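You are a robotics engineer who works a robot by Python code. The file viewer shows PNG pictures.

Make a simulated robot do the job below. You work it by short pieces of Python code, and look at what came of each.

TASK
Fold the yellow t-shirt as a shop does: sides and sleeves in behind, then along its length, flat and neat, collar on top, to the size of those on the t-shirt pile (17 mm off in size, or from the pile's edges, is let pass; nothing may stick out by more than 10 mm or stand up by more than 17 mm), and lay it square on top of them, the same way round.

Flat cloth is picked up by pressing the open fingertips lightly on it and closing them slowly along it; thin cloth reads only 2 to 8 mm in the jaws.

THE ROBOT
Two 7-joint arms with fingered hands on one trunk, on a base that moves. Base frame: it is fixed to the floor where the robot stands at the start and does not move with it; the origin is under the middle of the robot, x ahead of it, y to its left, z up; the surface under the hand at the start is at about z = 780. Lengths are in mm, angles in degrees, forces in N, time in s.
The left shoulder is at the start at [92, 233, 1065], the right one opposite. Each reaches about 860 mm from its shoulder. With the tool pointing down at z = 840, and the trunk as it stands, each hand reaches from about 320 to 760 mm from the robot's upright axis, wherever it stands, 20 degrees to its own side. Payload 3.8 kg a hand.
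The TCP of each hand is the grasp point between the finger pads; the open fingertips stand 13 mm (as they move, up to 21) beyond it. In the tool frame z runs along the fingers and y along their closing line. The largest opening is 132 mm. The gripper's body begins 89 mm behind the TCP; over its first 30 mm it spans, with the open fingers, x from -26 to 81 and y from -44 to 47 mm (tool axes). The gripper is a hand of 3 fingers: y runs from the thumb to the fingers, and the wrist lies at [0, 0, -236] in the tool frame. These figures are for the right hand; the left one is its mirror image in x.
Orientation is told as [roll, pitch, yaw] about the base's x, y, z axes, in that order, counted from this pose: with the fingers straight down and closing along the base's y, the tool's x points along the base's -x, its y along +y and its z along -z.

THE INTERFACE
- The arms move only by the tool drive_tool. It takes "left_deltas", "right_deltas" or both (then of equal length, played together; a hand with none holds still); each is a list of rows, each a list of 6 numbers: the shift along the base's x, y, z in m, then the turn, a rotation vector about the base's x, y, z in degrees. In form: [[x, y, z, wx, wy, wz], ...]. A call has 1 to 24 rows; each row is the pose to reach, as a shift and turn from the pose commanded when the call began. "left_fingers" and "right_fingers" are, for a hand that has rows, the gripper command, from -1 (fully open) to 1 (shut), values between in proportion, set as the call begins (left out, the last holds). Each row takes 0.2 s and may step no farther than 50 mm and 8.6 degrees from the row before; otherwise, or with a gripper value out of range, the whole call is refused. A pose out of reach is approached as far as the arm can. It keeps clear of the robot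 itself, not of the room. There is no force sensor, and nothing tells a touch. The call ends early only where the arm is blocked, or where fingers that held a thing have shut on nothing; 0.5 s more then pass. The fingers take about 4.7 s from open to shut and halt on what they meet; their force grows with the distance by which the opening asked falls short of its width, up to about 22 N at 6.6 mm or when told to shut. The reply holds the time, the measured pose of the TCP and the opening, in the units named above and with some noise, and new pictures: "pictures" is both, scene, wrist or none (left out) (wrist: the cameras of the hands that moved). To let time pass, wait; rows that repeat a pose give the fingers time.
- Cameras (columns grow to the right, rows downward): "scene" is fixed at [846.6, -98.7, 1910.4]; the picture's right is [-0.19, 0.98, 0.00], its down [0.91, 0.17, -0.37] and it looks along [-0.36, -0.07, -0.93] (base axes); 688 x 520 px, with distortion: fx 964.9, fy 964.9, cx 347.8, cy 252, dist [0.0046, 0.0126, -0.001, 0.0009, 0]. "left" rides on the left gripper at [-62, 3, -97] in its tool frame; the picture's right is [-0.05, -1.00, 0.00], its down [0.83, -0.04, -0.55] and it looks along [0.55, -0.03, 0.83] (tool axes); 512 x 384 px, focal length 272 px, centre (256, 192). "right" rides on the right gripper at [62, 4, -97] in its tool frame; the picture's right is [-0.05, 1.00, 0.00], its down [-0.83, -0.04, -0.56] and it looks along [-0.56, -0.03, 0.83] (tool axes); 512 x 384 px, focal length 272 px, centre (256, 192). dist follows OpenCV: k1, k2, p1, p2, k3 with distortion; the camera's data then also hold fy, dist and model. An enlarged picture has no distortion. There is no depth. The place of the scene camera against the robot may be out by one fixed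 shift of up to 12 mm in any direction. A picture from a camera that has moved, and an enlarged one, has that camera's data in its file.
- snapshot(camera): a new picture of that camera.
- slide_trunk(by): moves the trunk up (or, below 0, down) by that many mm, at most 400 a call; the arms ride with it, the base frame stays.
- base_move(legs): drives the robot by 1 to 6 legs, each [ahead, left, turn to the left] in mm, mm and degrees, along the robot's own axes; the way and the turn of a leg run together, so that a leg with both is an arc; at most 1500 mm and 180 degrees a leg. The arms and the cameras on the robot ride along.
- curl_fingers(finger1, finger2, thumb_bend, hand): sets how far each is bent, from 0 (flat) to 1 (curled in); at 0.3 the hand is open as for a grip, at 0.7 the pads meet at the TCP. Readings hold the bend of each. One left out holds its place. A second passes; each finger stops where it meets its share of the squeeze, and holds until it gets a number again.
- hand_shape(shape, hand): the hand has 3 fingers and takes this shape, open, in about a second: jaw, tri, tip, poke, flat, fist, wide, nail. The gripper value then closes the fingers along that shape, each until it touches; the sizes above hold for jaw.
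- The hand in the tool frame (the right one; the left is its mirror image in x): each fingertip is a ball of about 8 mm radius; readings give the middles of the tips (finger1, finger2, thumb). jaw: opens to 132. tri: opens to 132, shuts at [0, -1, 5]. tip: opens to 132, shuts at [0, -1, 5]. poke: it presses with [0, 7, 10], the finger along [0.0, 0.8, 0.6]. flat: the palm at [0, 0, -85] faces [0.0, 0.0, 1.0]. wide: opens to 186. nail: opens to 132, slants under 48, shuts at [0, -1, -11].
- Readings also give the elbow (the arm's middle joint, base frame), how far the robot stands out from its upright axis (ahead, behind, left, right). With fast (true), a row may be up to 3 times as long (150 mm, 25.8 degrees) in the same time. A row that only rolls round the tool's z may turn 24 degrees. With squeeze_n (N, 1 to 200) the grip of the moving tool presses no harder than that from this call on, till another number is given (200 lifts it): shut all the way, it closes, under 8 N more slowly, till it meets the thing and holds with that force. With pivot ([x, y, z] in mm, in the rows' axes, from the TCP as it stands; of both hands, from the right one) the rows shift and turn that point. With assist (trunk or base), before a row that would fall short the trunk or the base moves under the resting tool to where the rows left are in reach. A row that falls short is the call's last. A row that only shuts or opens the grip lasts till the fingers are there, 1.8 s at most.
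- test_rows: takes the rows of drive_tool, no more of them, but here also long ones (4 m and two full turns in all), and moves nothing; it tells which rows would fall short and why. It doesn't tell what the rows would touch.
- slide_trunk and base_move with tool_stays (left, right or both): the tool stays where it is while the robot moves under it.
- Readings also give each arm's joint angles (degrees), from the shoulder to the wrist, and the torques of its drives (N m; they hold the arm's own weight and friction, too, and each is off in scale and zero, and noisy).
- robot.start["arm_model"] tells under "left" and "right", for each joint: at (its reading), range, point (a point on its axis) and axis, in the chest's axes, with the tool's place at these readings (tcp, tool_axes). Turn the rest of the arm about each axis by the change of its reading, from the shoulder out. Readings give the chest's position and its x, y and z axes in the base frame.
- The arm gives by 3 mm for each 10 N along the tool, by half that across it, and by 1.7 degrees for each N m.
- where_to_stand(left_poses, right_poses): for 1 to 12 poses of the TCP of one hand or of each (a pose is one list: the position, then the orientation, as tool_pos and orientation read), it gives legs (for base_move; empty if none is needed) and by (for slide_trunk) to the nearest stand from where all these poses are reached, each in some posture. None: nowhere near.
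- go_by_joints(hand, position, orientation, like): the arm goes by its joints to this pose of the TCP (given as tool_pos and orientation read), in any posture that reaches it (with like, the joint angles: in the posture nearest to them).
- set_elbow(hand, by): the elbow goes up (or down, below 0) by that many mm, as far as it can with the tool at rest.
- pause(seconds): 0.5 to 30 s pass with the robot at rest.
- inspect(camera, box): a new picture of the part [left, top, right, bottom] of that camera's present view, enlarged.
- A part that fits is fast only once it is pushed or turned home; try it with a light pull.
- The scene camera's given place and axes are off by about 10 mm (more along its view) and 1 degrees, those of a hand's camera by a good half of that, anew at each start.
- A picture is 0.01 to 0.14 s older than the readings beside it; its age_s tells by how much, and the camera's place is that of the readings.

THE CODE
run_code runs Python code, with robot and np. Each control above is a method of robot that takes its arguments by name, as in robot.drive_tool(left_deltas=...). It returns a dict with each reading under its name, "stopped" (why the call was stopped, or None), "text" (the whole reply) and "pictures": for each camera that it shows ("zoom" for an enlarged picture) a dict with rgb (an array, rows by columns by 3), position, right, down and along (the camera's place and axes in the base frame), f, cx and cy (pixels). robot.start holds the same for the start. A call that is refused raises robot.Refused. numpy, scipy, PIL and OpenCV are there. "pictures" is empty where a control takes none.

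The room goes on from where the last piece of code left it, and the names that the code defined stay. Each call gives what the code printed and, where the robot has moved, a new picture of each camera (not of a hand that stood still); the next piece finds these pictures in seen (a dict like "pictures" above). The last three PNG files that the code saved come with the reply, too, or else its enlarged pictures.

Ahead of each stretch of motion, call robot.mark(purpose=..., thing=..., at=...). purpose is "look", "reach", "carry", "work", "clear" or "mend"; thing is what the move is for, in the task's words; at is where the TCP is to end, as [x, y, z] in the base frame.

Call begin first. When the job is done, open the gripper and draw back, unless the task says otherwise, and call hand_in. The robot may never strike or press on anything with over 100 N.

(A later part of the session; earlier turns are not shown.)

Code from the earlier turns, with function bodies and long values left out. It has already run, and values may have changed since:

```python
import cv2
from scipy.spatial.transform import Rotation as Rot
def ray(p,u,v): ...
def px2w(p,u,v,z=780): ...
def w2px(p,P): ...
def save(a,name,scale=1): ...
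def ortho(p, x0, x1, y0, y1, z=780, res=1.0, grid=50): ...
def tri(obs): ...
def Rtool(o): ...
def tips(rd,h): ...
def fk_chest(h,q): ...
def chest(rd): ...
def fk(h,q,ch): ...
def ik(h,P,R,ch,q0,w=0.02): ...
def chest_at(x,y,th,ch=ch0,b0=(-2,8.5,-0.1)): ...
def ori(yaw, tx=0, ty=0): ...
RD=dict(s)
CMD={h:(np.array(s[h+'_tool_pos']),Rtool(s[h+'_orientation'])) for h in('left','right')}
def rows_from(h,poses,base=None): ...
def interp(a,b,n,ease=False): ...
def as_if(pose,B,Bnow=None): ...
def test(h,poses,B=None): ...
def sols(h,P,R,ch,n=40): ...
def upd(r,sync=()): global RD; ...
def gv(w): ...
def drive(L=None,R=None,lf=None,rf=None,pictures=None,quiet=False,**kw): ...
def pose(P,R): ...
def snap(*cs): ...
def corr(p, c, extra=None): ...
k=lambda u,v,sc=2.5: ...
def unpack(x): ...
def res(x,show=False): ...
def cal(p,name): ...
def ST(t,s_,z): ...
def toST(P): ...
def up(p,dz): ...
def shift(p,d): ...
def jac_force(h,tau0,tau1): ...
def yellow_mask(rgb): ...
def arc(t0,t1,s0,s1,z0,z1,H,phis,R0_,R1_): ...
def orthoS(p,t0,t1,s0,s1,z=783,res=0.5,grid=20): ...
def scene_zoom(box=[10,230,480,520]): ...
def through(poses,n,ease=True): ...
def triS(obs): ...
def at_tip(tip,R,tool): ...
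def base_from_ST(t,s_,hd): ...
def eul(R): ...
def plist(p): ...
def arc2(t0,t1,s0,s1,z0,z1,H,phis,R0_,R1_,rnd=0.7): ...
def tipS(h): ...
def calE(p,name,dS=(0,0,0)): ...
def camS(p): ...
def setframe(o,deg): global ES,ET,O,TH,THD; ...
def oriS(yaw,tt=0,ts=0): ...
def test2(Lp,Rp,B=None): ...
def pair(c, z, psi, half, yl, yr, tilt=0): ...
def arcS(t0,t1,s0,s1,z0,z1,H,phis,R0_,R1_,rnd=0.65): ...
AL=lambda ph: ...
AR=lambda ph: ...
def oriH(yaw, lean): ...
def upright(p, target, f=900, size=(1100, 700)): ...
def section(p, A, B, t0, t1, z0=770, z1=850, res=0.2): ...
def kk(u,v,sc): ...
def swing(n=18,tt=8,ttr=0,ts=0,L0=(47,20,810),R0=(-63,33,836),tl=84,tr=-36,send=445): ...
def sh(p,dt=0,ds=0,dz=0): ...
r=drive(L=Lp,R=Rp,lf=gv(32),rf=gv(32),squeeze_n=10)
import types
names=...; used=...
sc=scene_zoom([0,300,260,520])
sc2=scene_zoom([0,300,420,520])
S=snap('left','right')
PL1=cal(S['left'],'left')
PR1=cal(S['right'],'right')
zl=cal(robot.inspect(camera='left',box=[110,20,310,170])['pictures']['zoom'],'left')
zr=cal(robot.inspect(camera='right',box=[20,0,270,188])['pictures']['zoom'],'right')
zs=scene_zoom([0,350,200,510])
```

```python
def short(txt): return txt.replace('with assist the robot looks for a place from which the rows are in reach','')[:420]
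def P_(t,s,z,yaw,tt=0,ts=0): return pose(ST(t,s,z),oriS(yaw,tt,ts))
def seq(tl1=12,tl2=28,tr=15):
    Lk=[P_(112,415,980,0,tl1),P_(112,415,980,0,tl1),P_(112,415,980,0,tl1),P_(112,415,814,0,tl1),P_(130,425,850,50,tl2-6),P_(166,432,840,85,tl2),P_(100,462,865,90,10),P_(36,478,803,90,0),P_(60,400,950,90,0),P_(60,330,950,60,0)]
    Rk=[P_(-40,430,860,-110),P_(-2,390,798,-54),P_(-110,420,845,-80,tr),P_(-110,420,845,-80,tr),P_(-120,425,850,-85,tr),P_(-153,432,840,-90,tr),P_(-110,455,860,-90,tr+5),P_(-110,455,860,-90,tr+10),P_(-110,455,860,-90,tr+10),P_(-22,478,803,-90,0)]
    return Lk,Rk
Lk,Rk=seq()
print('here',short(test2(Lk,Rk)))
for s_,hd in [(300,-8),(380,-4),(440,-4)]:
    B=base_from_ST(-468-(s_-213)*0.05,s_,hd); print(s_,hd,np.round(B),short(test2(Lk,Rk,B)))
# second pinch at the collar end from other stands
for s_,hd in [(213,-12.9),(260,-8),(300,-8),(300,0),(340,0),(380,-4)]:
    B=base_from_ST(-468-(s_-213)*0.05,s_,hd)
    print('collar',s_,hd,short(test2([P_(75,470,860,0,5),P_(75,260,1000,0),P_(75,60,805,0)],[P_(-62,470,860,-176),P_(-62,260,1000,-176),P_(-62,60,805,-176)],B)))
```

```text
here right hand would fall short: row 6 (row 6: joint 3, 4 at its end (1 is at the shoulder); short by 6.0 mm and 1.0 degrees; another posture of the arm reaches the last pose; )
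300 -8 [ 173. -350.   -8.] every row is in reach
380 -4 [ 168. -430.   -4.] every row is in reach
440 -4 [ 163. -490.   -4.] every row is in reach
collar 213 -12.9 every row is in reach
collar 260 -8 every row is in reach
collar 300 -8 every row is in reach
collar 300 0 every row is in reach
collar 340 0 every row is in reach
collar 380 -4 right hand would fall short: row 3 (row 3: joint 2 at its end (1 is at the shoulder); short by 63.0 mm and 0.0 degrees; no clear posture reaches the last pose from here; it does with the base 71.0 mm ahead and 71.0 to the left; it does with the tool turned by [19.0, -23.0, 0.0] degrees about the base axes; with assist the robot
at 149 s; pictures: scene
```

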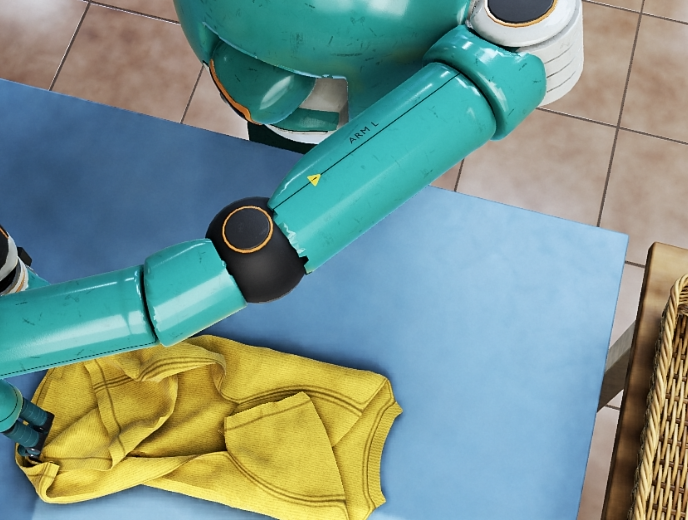

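```python
def turnpath(c0=(6,170),c1=(0,440),z0=1000,z1=1075,psi1=178,n=22,half=68,yl=0,yr=-178):
    Lp=[];Rp=[]
    for i in range(1,n+1):
        u=i/n
        a,b=pair((c0[0]+(c1[0]-c0[0])*u,c0[1]+(c1[1]-c0[1])*u),z0+(z1-z0)*min(1,2*u),psi1*u,half,yl,yr); Lp.append(a);Rp.append(b)
    return Lp,Rp
for s_,hd in [(213,-12.9),(290,-8),(300,-10),(300,-4)]:
    B=base_from_ST(-468-(s_-213)*0.05,s_,hd)
    a,b=pair((6,60),805,0,68,0,-178); Lp,Rp=turnpath()
    print(s_,hd,short(test2([P_(75,470,900,0,5),a]+Lp,[P_(-62,470,900,-176),b]+Rp,B)))
    print('   hem',short(test2([P_(75,470,900,0,0),P_(75,490,800,0,0)],[P_(-62,470,900,-176),P_(-62,490,800,-178)],B)))
```

```text
213 -12.9 every row is in reach
   hem left hand would fall short: row 1, 2 (row 1: the arm is stretched; short by 15.0 mm and 2.0 degrees; the last pose is in reach with the trunk moved by -150.0 mm; )
290 -8 every row is in reach
   hem every row is in reach
300 -10 every row is in reach
   hem every row is in reach
300 -4 every row is in reach
   hem left hand would fall short: row 2 (row 2: the arm is stretched; short by 23.0 mm and 0.0 degrees; the last pose is in reach with the trunk moved by -100.0 mm; )
at 149 s; pictures: scene
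```

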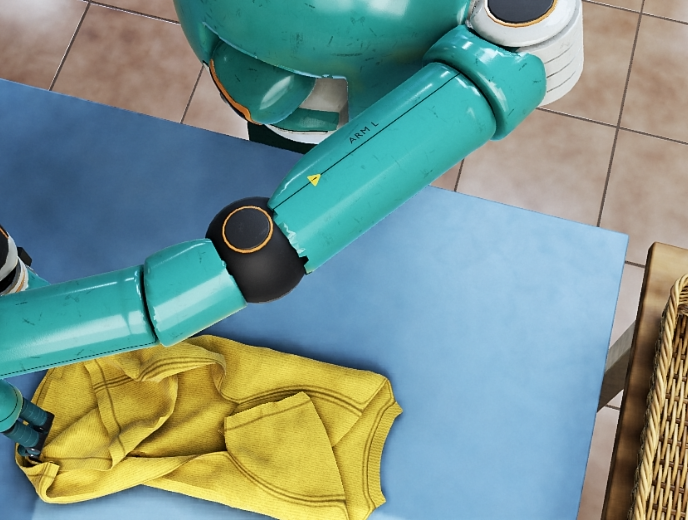

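```python
B1=base_from_ST(-472,300,-10)
Lw=P_(112,400,975,0,8); Rpre=P_(-4,391,845,-54)
Lp=through([CMD['left'],P_(92,440,925,0,7),Lw],15)
Rp=through([CMD['right'],P_(-35,435,868,-115),Rpre],15,ease=False)
print(short(test2(Lp,Rp)))
print(short(test2([Lw,Lw],[Rpre,P_(-4,391,797,-54)],B1)))
def leg_to(B):
    b=RD['robot x, y, heading']; h=np.radians(b[2]); d=np.array(B[:2])-b[:2]
    return [float(d@[np.cos(h),np.sin(h)]),float(d@[-np.sin(h),np.cos(h)]),float(B[2]-b[2])]
print(leg_to(B1))
```

```text
every row is in reach
every row is in reach
[13.954140843086217, -86.36082232795148, 2.9000000000000004]
at 149 s; pictures: scene
```

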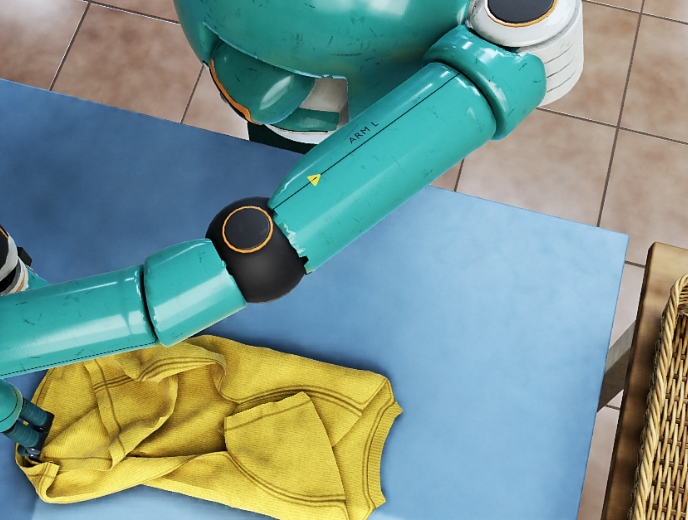

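```python
robot.mark(purpose='mend',thing='near side-seam corner of the hem',at=list(map(float,ST(-4,391,797))))
r=drive(L=Lp,R=Rp,lf=gv(42),rf=gv(32))
r=robot.base_move(legs=[[12,-86.5,2.9]],tool_stays='both'); upd(r,('left','right'))
print(r['stopped'],RD['robot x, y, heading'],RD['chest position'])
print(tipS('left'),tipS('right'))
S=snap('left','right'); PR2=cal(S['right'],'right'); PL2=cal(S['left'],'left')
save(S['right']['rgb'],'r.png',2); save(S['left']['rgb'],'l.png',2)
```

```text
Traceback (most recent call last):
  File "code104", line 2, in <module>
    r=drive(L=Lp,R=Rp,lf=gv(42),rf=gv(32))
  File "code13", line 13, in drive
    r=robot.drive_tool(**a,**kw); upd(r); LOG.append({k:v for k,v in r.items() if k!='pictures'})
Refused: row 1 steps farther than a row can; nothing moved
at 149 s; pictures: scene
```

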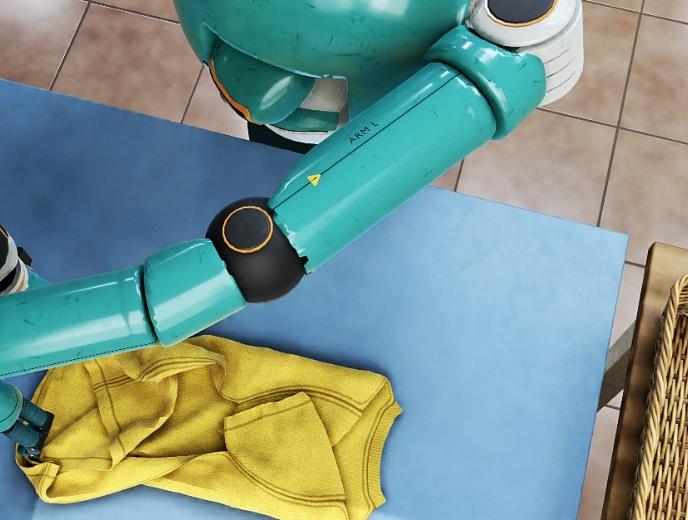

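```python
def steps(h,ps):
    q=[CMD[h]]+list(ps)
    return max(np.linalg.norm(a[0]-b[0]) for a,b in zip(q,q[1:])), max(np.degrees(Rot.from_matrix(a[1]@b[1].T).magnitude()) for a,b in zip(q,q[1:]))
Lp=through([CMD['left'],P_(92,440,925,0,7),Lw],16)
Rp=through([CMD['right'],P_(-35,435,868,-115),Rpre],16,ease=False)
print(steps('left',Lp),steps('right',Rp))
r=drive(L=Lp,R=Rp,lf=gv(42),rf=gv(32))
r=robot.base_move(legs=[[12,-86.5,2.9]],tool_stays='both'); upd(r,('left','right'))
print(r['stopped'],RD['robot x, y, heading'],RD['chest position'])
print(tipS('left'),tipS('right'))
S=snap('left','right'); PR2=cal(S['right'],'right'); PL2=cal(S['left'],'left')
save(S['right']['rgb'],'r.png',2); save(S['left']['rgb'],'l.png',2)
```

```text
(np.float64(9.99323327146949), np.float64(0.15247158452193624)) (np.float64(9.603386106247129), np.float64(8.232600032272677))
left t 152.6 pos [755.3, -461.0, 974.7] err [-0.1  0.3 -0.3] ori [0.1, -8.0, -1.2] w 42.6 tips [[-12.5, 28.7, 5.0], [12.2, 29.1, 5.0], [0.4, -29.2, 4.6]] 
   q [122.3, 18.3, -77.3, 48.4, -88.1, 91.0, -22.0] tau [12.12, 7.77, 4.02, 1.29, -0.14, 0.06, 0.04]
right t 152.6 pos [639.4, -450.0, 845.1] err [-0.2  0.1  0.1] ori [0.3, 0.2, -55.0] w 31.2 tips [[11.6, 23.6, 5.2], [-11.6, 23.8, 4.6], [-0.3, -24.1, 3.8]] 
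   q [122.2, 48.5, -106.1, 99.9, 103.4, -62.9, 23.0] tau [19.72, 6.21, 5.69, -2.09, -0.01, 0.06, -0.02]
None [173.0, -350.1, -10.1] [202.6, -355.0, 1116.3]
[array([124., 373., 972.]), array([100., 373., 969.]), array([112., 431., 971.])] [array([  7., 369., 841.]), array([ 21., 388., 841.]), array([-24., 407., 842.])]
at 155 s; pictures: scene, right, left, r.png, l.png
```

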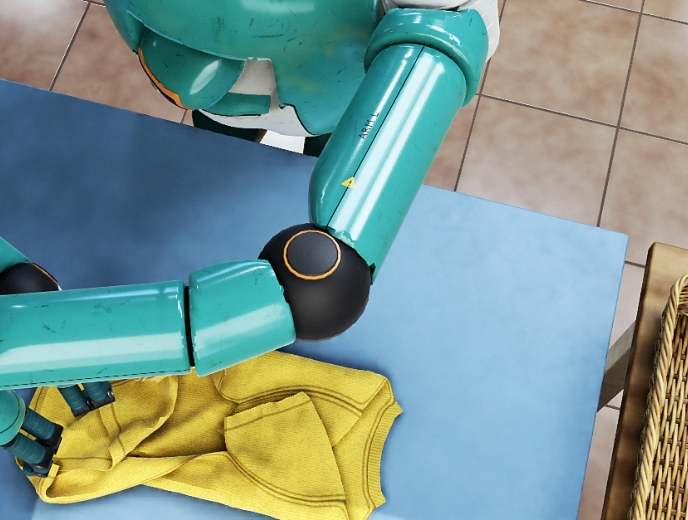

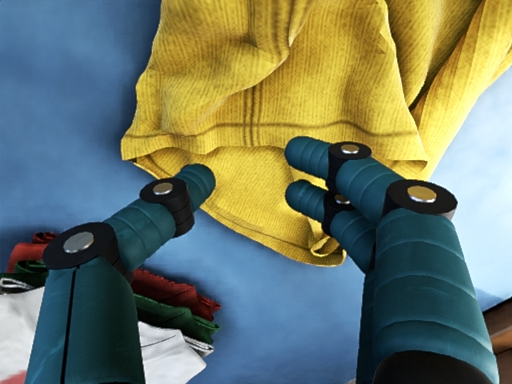

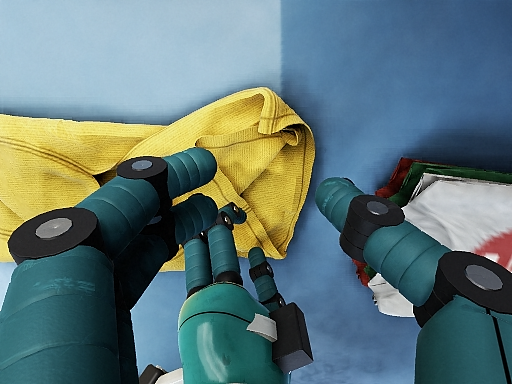

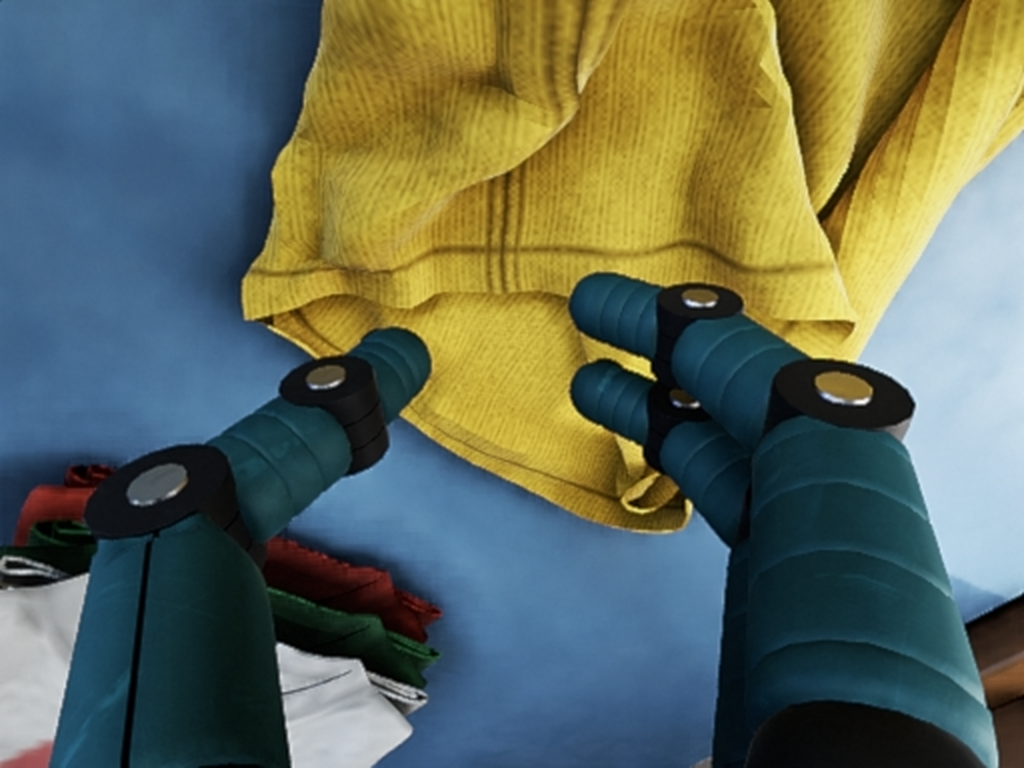

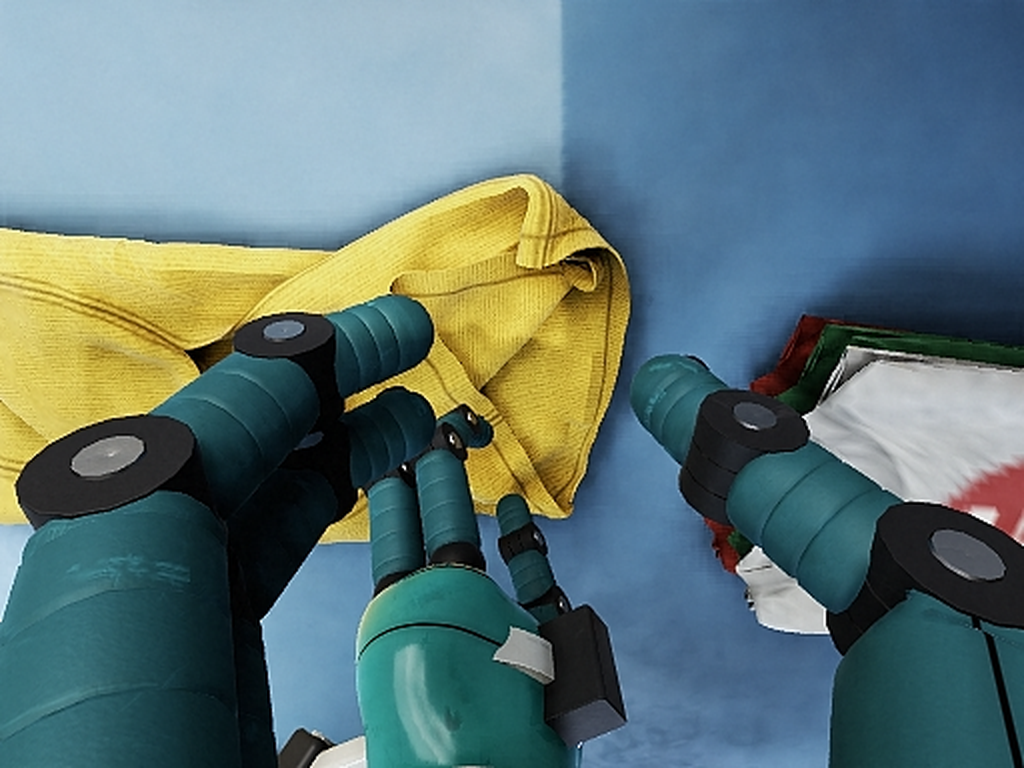

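```python
print('hem',triS([(zr,*kk(583,261,2)),(PR2,*kk(504,292,2))]))
print('stitch',triS([(zr,*kk(503,318,2)),(PR2,*kk(504,249,2))]))
print('cross',triS([(zr,*kk(478,135,2)),(PR2,*kk(574,305,2))]))
print('peak',triS([(zr,*kk(238,393,2)),(PR2,*kk(577,112,2))]))
print('corner',triS([(zr,*kk(850,722,2)),(PR2,*kk(245,318,2))]))
print('bump',triS([(zr,*kk(765,530,2)),(PR2,*kk(335,293,2))]))
def overlay(p,pts,sc=2):
    im=cv2.resize(p['rgb'],None,fx=sc,fy=sc,interpolation=cv2.INTER_CUBIC)
    for q in pts:
        uv,d=w2px(p,ST(*q)); u,v=(uv[0]+0.5)*sc; cv2.circle(im,(int(u),int(v)),int(8*p['f']/d[0]*sc),(255,0,0),1); cv2.circle(im,(int(u),int(v)),2,(255,0,0),-1)
    return im
save(overlay(PR2,[(7,369,789),(21,388,789),(-24,407,789)]),'r.png')
```

```text
hem (array([  0.9, 398. , 783.6]), [[1.8, 2.7], [1.2, 0.1]])
stitch (array([ -7.1, 385.4, 784.5]), [[2.0, 2.8], [1.4, 0.1]])
cross (array([ 18.6, 387.7, 791.4]), [[-3.7, -4.7], [-2.0, -0.1]])
peak (array([-15.3, 343.5, 789. ]), [[-8.5, -8.0], [-5.3, -0.0]])
corner (array([-63.1, 437.6, 805.3]), [[2.0, 4.6], [3.0, -0.3]])
bump (array([-41.7, 424.2, 787.3]), [[6.7, 15.0], [8.5, 0.1]])
at 155 s; pictures: r.png
```

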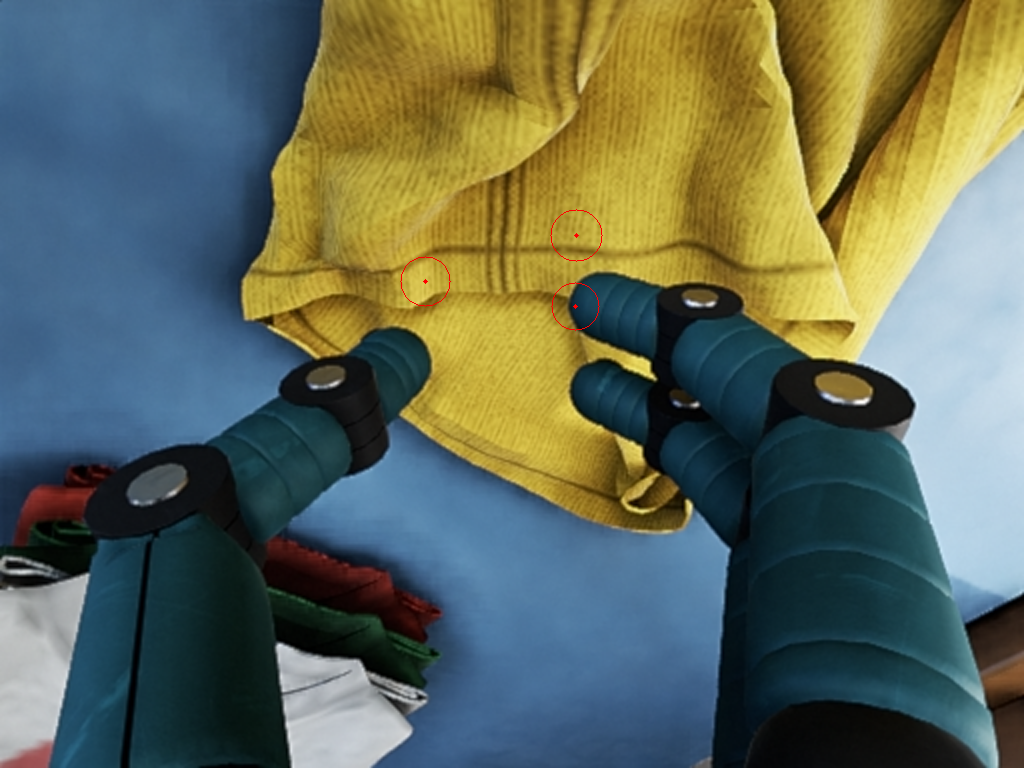

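```python
Rg=oriH(-54,-2)
g=pose(ST(-7,386,796.5),Rg)
r=drive(R=through([CMD['right'],up(g,10),g],5))
print(tipS('right'))
S=snap('right'); save(S['right']['rgb'],'r0.png',2)
if RD['right_tool_pos'][2]-g[0][2]<2.5:
    r=drive(R=[g],rf=1,squeeze_n=7)
    print(tipS('right'))
    S=snap('right'); save(S['right']['rgb'],'r.png',2)
```

```text
right t 156.8 pos [636.7, -445.0, 796.6] err [0.  0.  0.1] ori [1.8, 0.0, -55.0] w 31.2 tips [[11.6, 23.6, 5.2], [-11.6, 23.8, 4.6], [-0.3, -24.1, 3.8]] 
   q [119.4, 36.7, -106.6, 96.3, 98.3, -58.4, 35.5] tau [18.97, 5.55, 4.82, -1.68, 0.0, 0.1, 0.0]
[array([  5., 363., 792.]), array([ 19., 381., 793.]), array([-26., 400., 792.])]
right t 159.0 pos [636.4, -445.1, 796.8] err [-0.3 -0.1  0.3] ori [1.8, 0.0, -55.0] w 0.0 tips [[11.8, 6.3, 7.2], [-11.8, 5.8, 6.2], [-0.5, -6.7, 6.1]] 
   q [119.4, 36.7, -106.6, 96.3, 98.3, -58.4, 35.5] tau [19.11, 6.43, 4.87, -1.47, 0.01, -0.05, 0.01]
[array([ -9., 373., 790.]), array([  5., 392., 791.]), array([-12., 390., 790.])]
at 159 s; pictures: scene, right, r0.png, r.png
```

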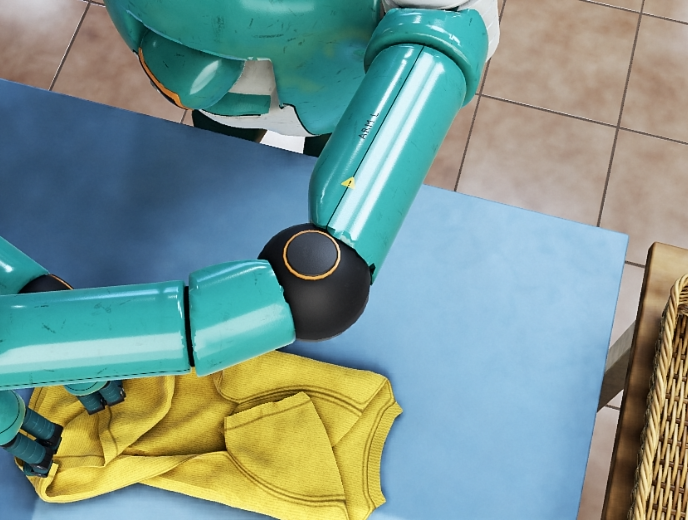

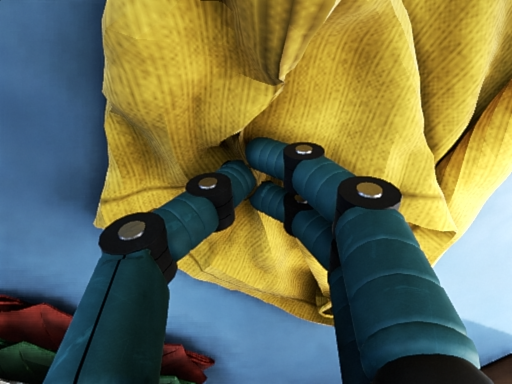

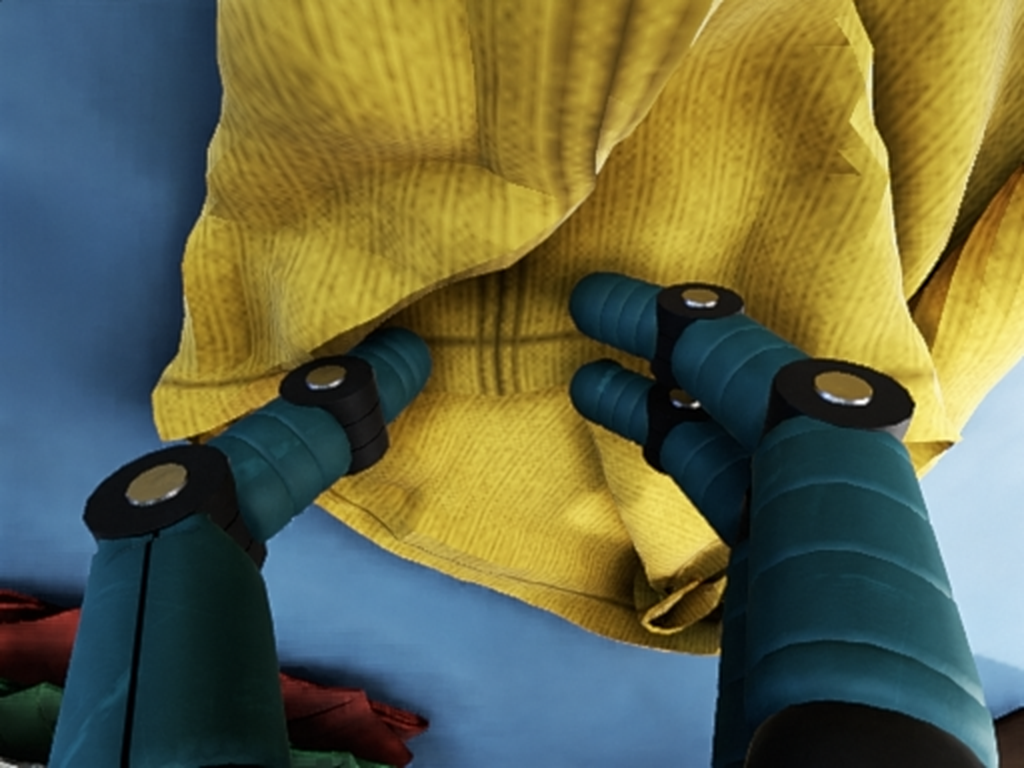

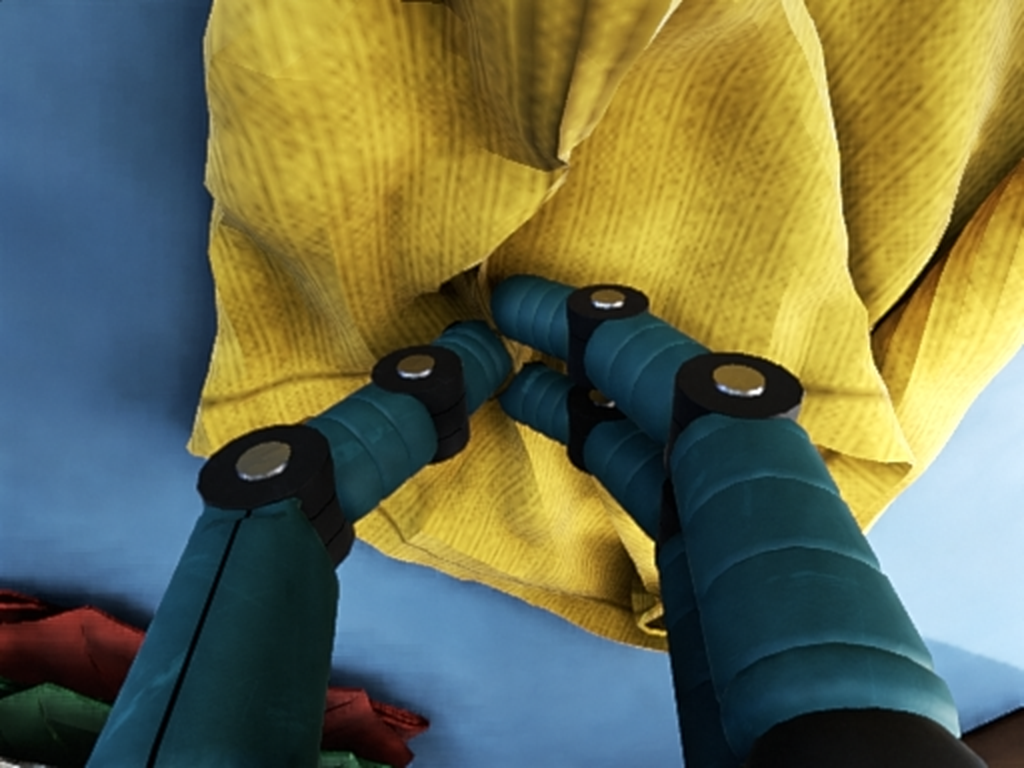

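```python
g2=pose(ST(-14,390,828),oriH(-57,-1))
r=drive(R=interp(CMD['right'],g2,4,True))
S=snap('right','left'); save(S['right']['rgb'],'r.png',2)
r=robot.inspect(camera='left',box=[150,80,350,290]); save(r['pictures']['zoom']['rgb'],'a.png',2)
```

```text
right t 160.3 pos [629.9, -448.6, 827.6] err [ 0.3  0.3 -0.4] ori [1.2, 0.1, -58.1] w 0.0 tips [[11.8, 6.3, 7.2], [-11.8, 5.8, 6.2], [-0.5, -6.7, 6.1]] 
   q [122.5, 39.1, -105.8, 99.0, 101.4, -60.5, 38.1] tau [18.74, 5.32, 5.58, -2.41, 0.08, -0.12, -0.05]
at 160 s; pictures: scene, right, r.png, a.png
```

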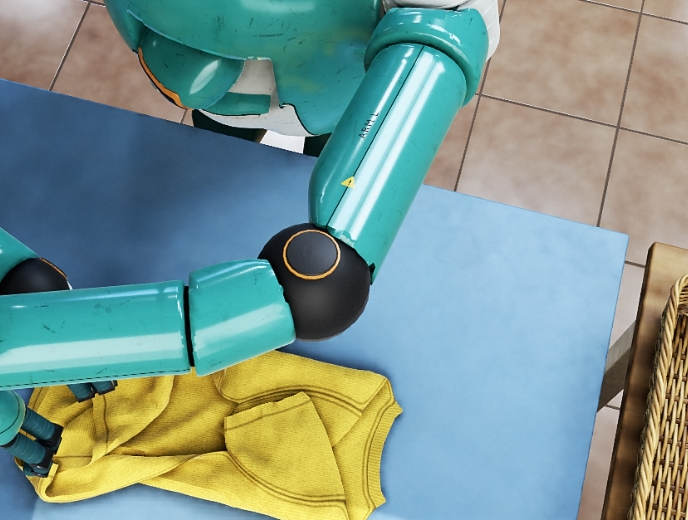

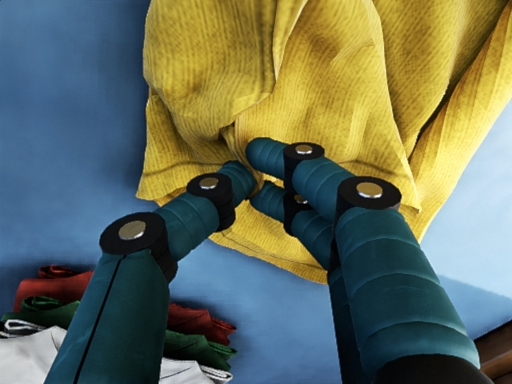

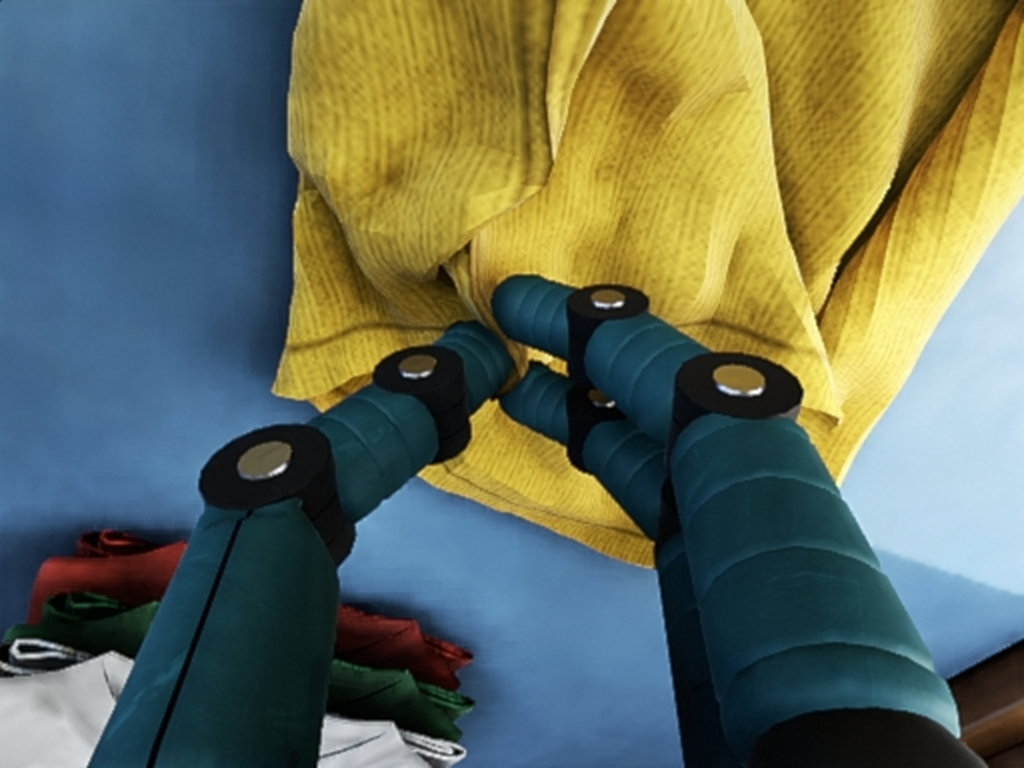

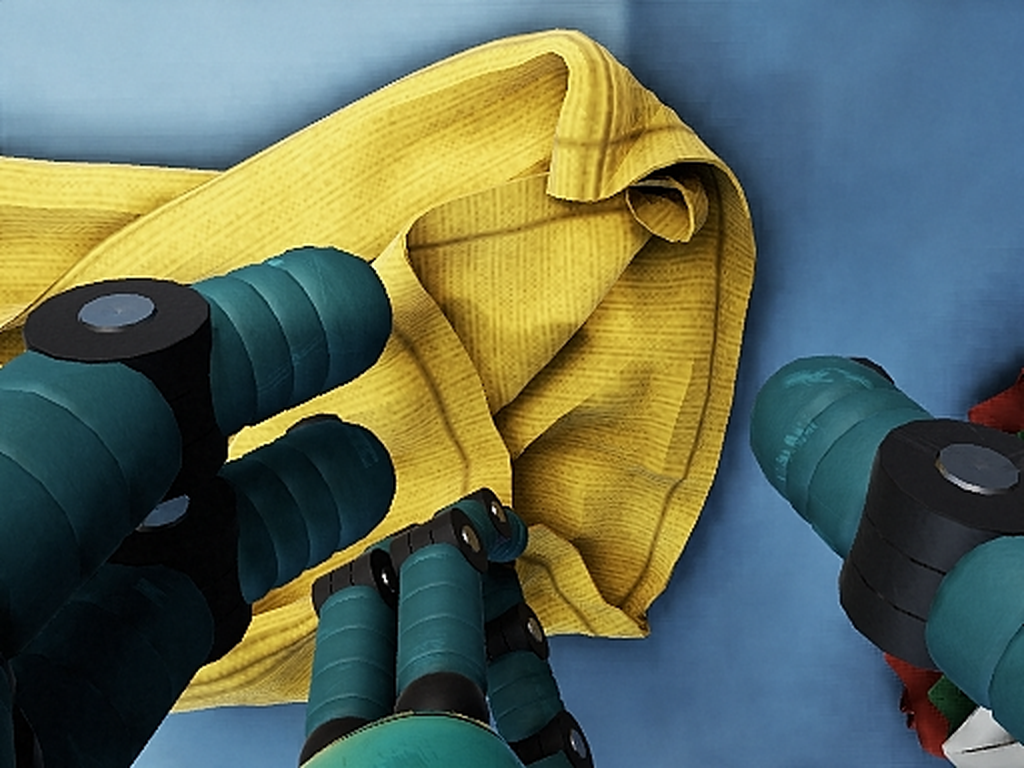

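```python
g3=pose(ST(-55,412,852),oriH(-70,0))
r=drive(R=interp(CMD['right'],g3,5,True))
S=snap('right','left'); save(S['right']['rgb'],'r.png',2)
r=robot.inspect(camera='left',box=[110,80,390,290]); save(r['pictures']['zoom']['rgb'],'a.png',2)
```

```text
right t 161.9 pos [588.2, -469.9, 852.0] err [0.  0.2 0. ] ori [-0.1, -0.1, -71.1] w 0.0 tips [[11.8, 6.3, 7.2], [-11.8, 5.8, 6.2], [-0.5, -6.7, 6.1]] 
   q [128.2, 45.2, -107.8, 110.4, 102.6, -60.2, 55.4] tau [18.05, 5.87, 4.89, -1.99, 0.13, -0.25, -0.06]
at 162 s; pictures: scene, right, r.png, a.png
```

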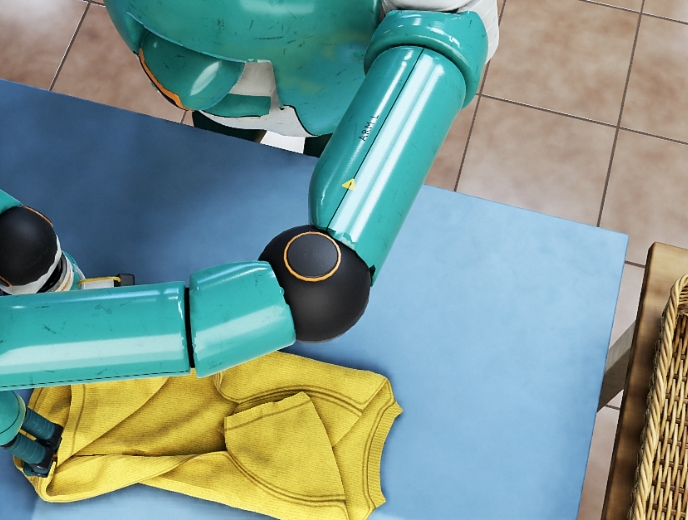

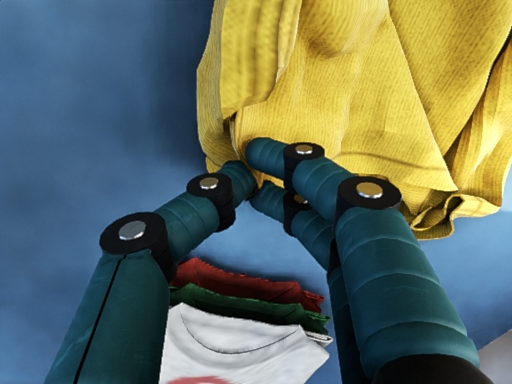

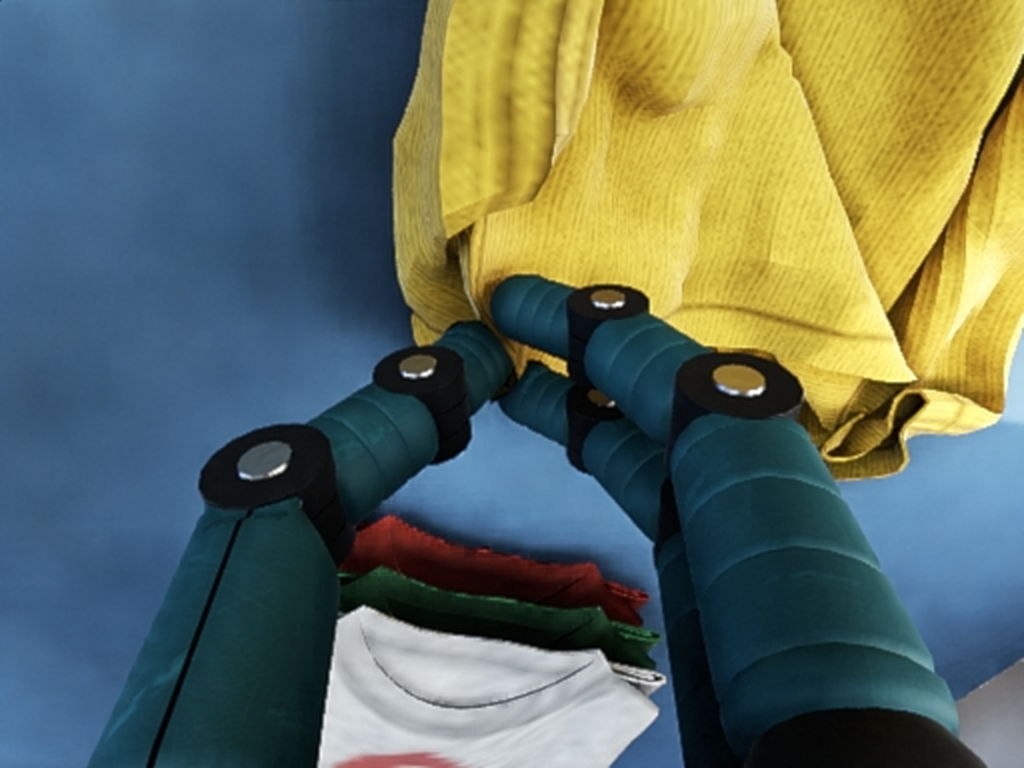

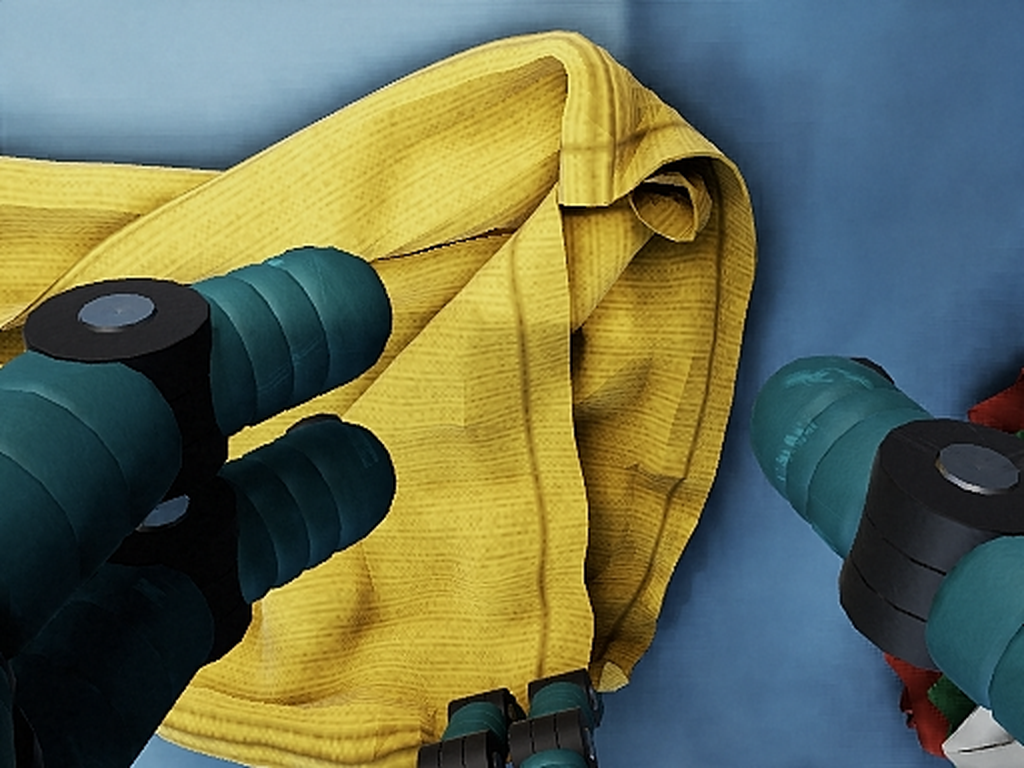

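```python
g4=P_(-108,432,846,-86,6)
Rp=interp(CMD['right'],g4,7,True)
Lpre=P_(112,415,852,0,8,3)
Lp=interp(CMD['left'],Lpre,8,True)
print(short(test2(Lp,Rp+[g4])))
robot.mark(purpose='mend',thing='side-seam corners of the hem',at=list(map(float,ST(112,415,814))))
r=drive(L=Lp,R=Rp)
S=snap('right','left'); PL3=cal(S['left'],'left'); save(S['right']['rgb'],'r.png',2); save(S['left']['rgb'],'l.png',2)
zs=scene_zoom([0,300,300,520]); save(zs['rgb'],'c.png',1.6)
```

```text
every row is in reach
left t 164.0 pos [755.0, -476.5, 851.8] err [-0.1 -0.2 -0.2] ori [-3.0, -8.2, -1.1] w 42.6 tips [[-12.5, 28.7, 5.0], [12.2, 29.1, 5.0], [0.4, -29.2, 4.6]] 
   q [109.1, 28.5, -80.3, 68.6, -95.1, 78.4, -16.8] tau [11.71, 7.68, 5.42, 2.49, -0.04, 0.02, -0.02]
right t 164.0 pos [535.0, -488.9, 846.6] err [0.2 0.2 0.6] ori [5.8, -0.6, -87.2] w 0.0 tips [[11.8, 6.3, 7.2], [-11.8, 5.8, 6.2], [-0.5, -6.7, 6.1]] 
   q [130.9, 50.1, -111.8, 128.0, 87.3, -56.1, 89.4] tau [15.77, 4.41, 4.73, -1.65, 0.02, -0.15, -0.03]
at 164 s; pictures: scene, right, left, r.png, l.png, c.png
```

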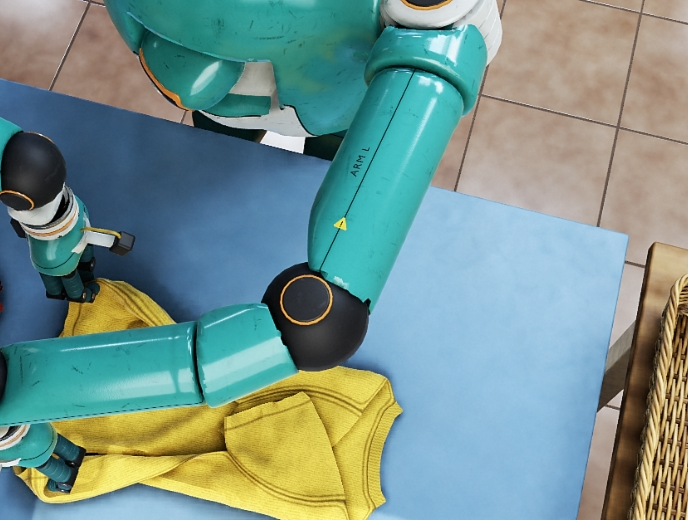

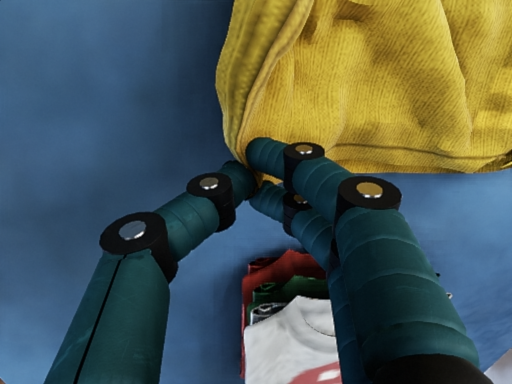

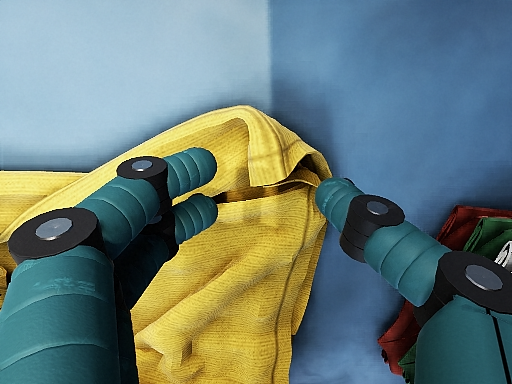

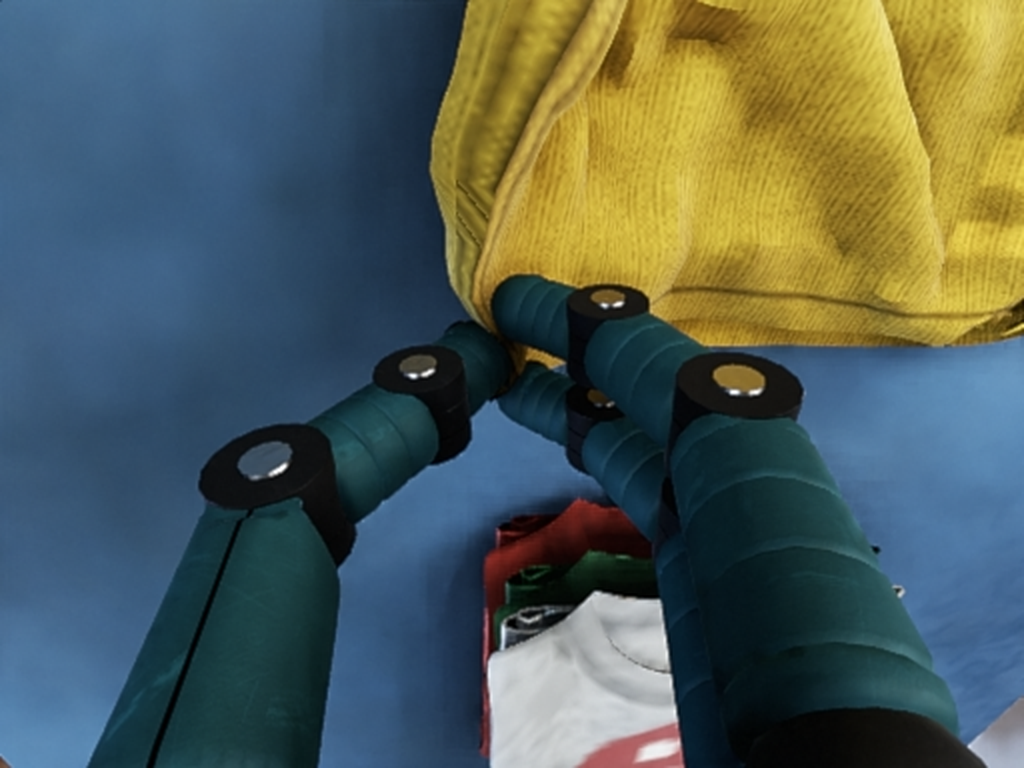

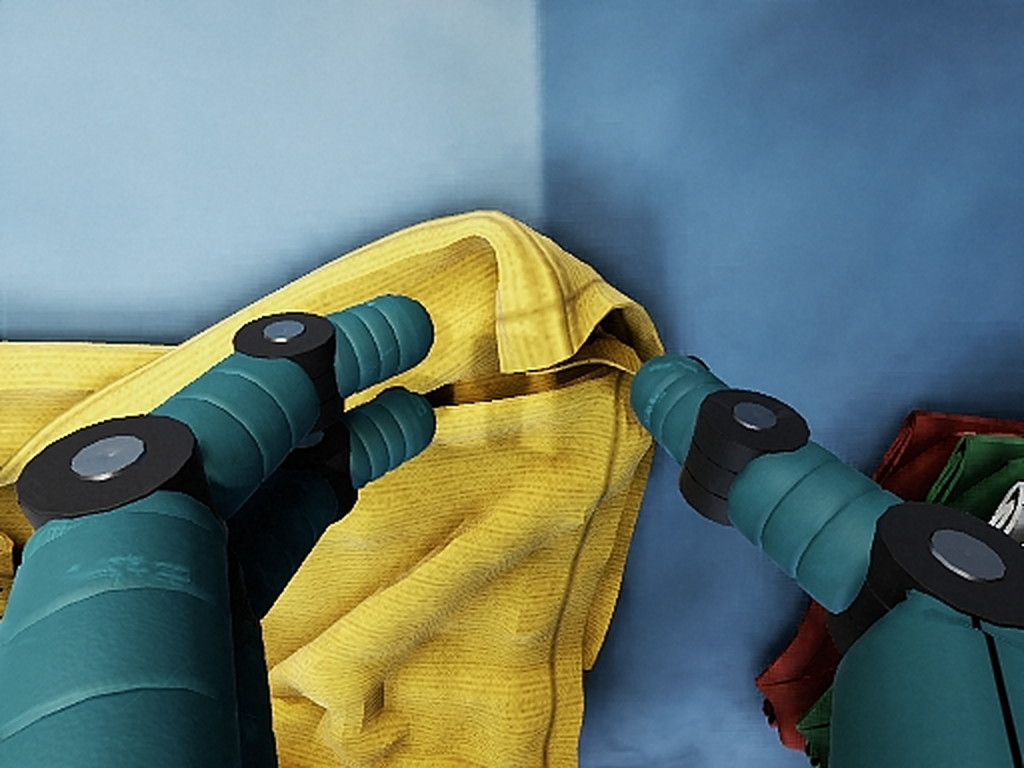

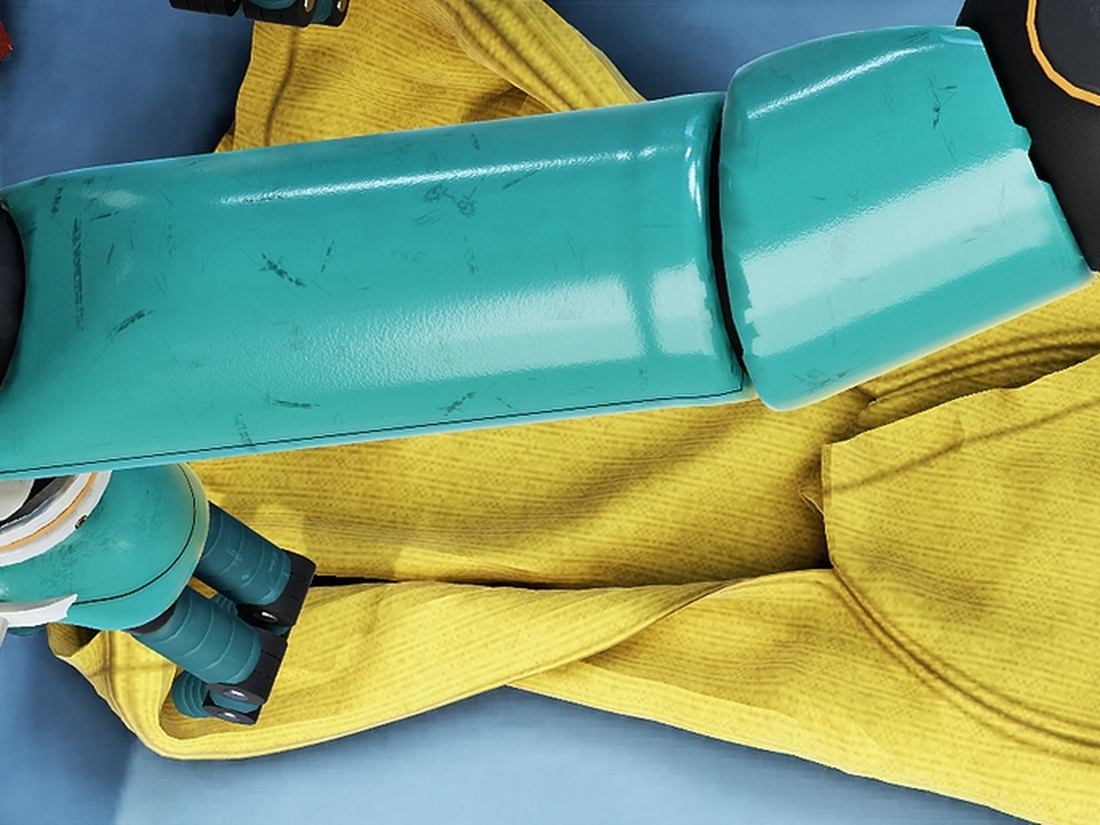

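```python
for nm,a,b in [('ear tip',(306,538),(500,372)),('ear stitch edge',(303,403),(497,316)),('knee',(281,157),(484,237)),('stitch x seam',(438,411),(562,301))]:
    print(nm,triS([(zl,*kk(*a,2)),(PL3,*kk(*b,2))]))
for q in [(103.5,402.8,814.4),(116.9,404.3,815.8),(138.5,403.4,811.7),(117.1,417.2,816.1)]: print((w2px(PL3,ST(*q))[0][0]+0.5)*2)
zq=cal(robot.inspect(camera='left',box=[190,90,360,218])['pictures']['zoom'],'left')
save(overlay(zq,[(124,386,811),(100,386,808),(112,444,811)]),'a.png')
```

```text
ear tip (array([108.1, 408.7, 832.2]), [[2.0, -3.8], [-0.7, 1.4]])
ear stitch edge (array([119. , 407.6, 824.2]), [[3.5, -7.6], [-1.4, 2.7]])
knee (array([137.5, 404.6, 815.6]), [[0.7, -1.6], [-0.3, 0.5]])
stitch x seam (array([122.3, 421.8, 830.4]), [[8.0, -23.5], [-3.3, 8.2]])
[475.07574894 363.21984747]
[481.33453302 318.53226105]
[479.09890184 231.666157  ]
[530.27595455 319.21702635]
at 164 s; pictures: a.png
```

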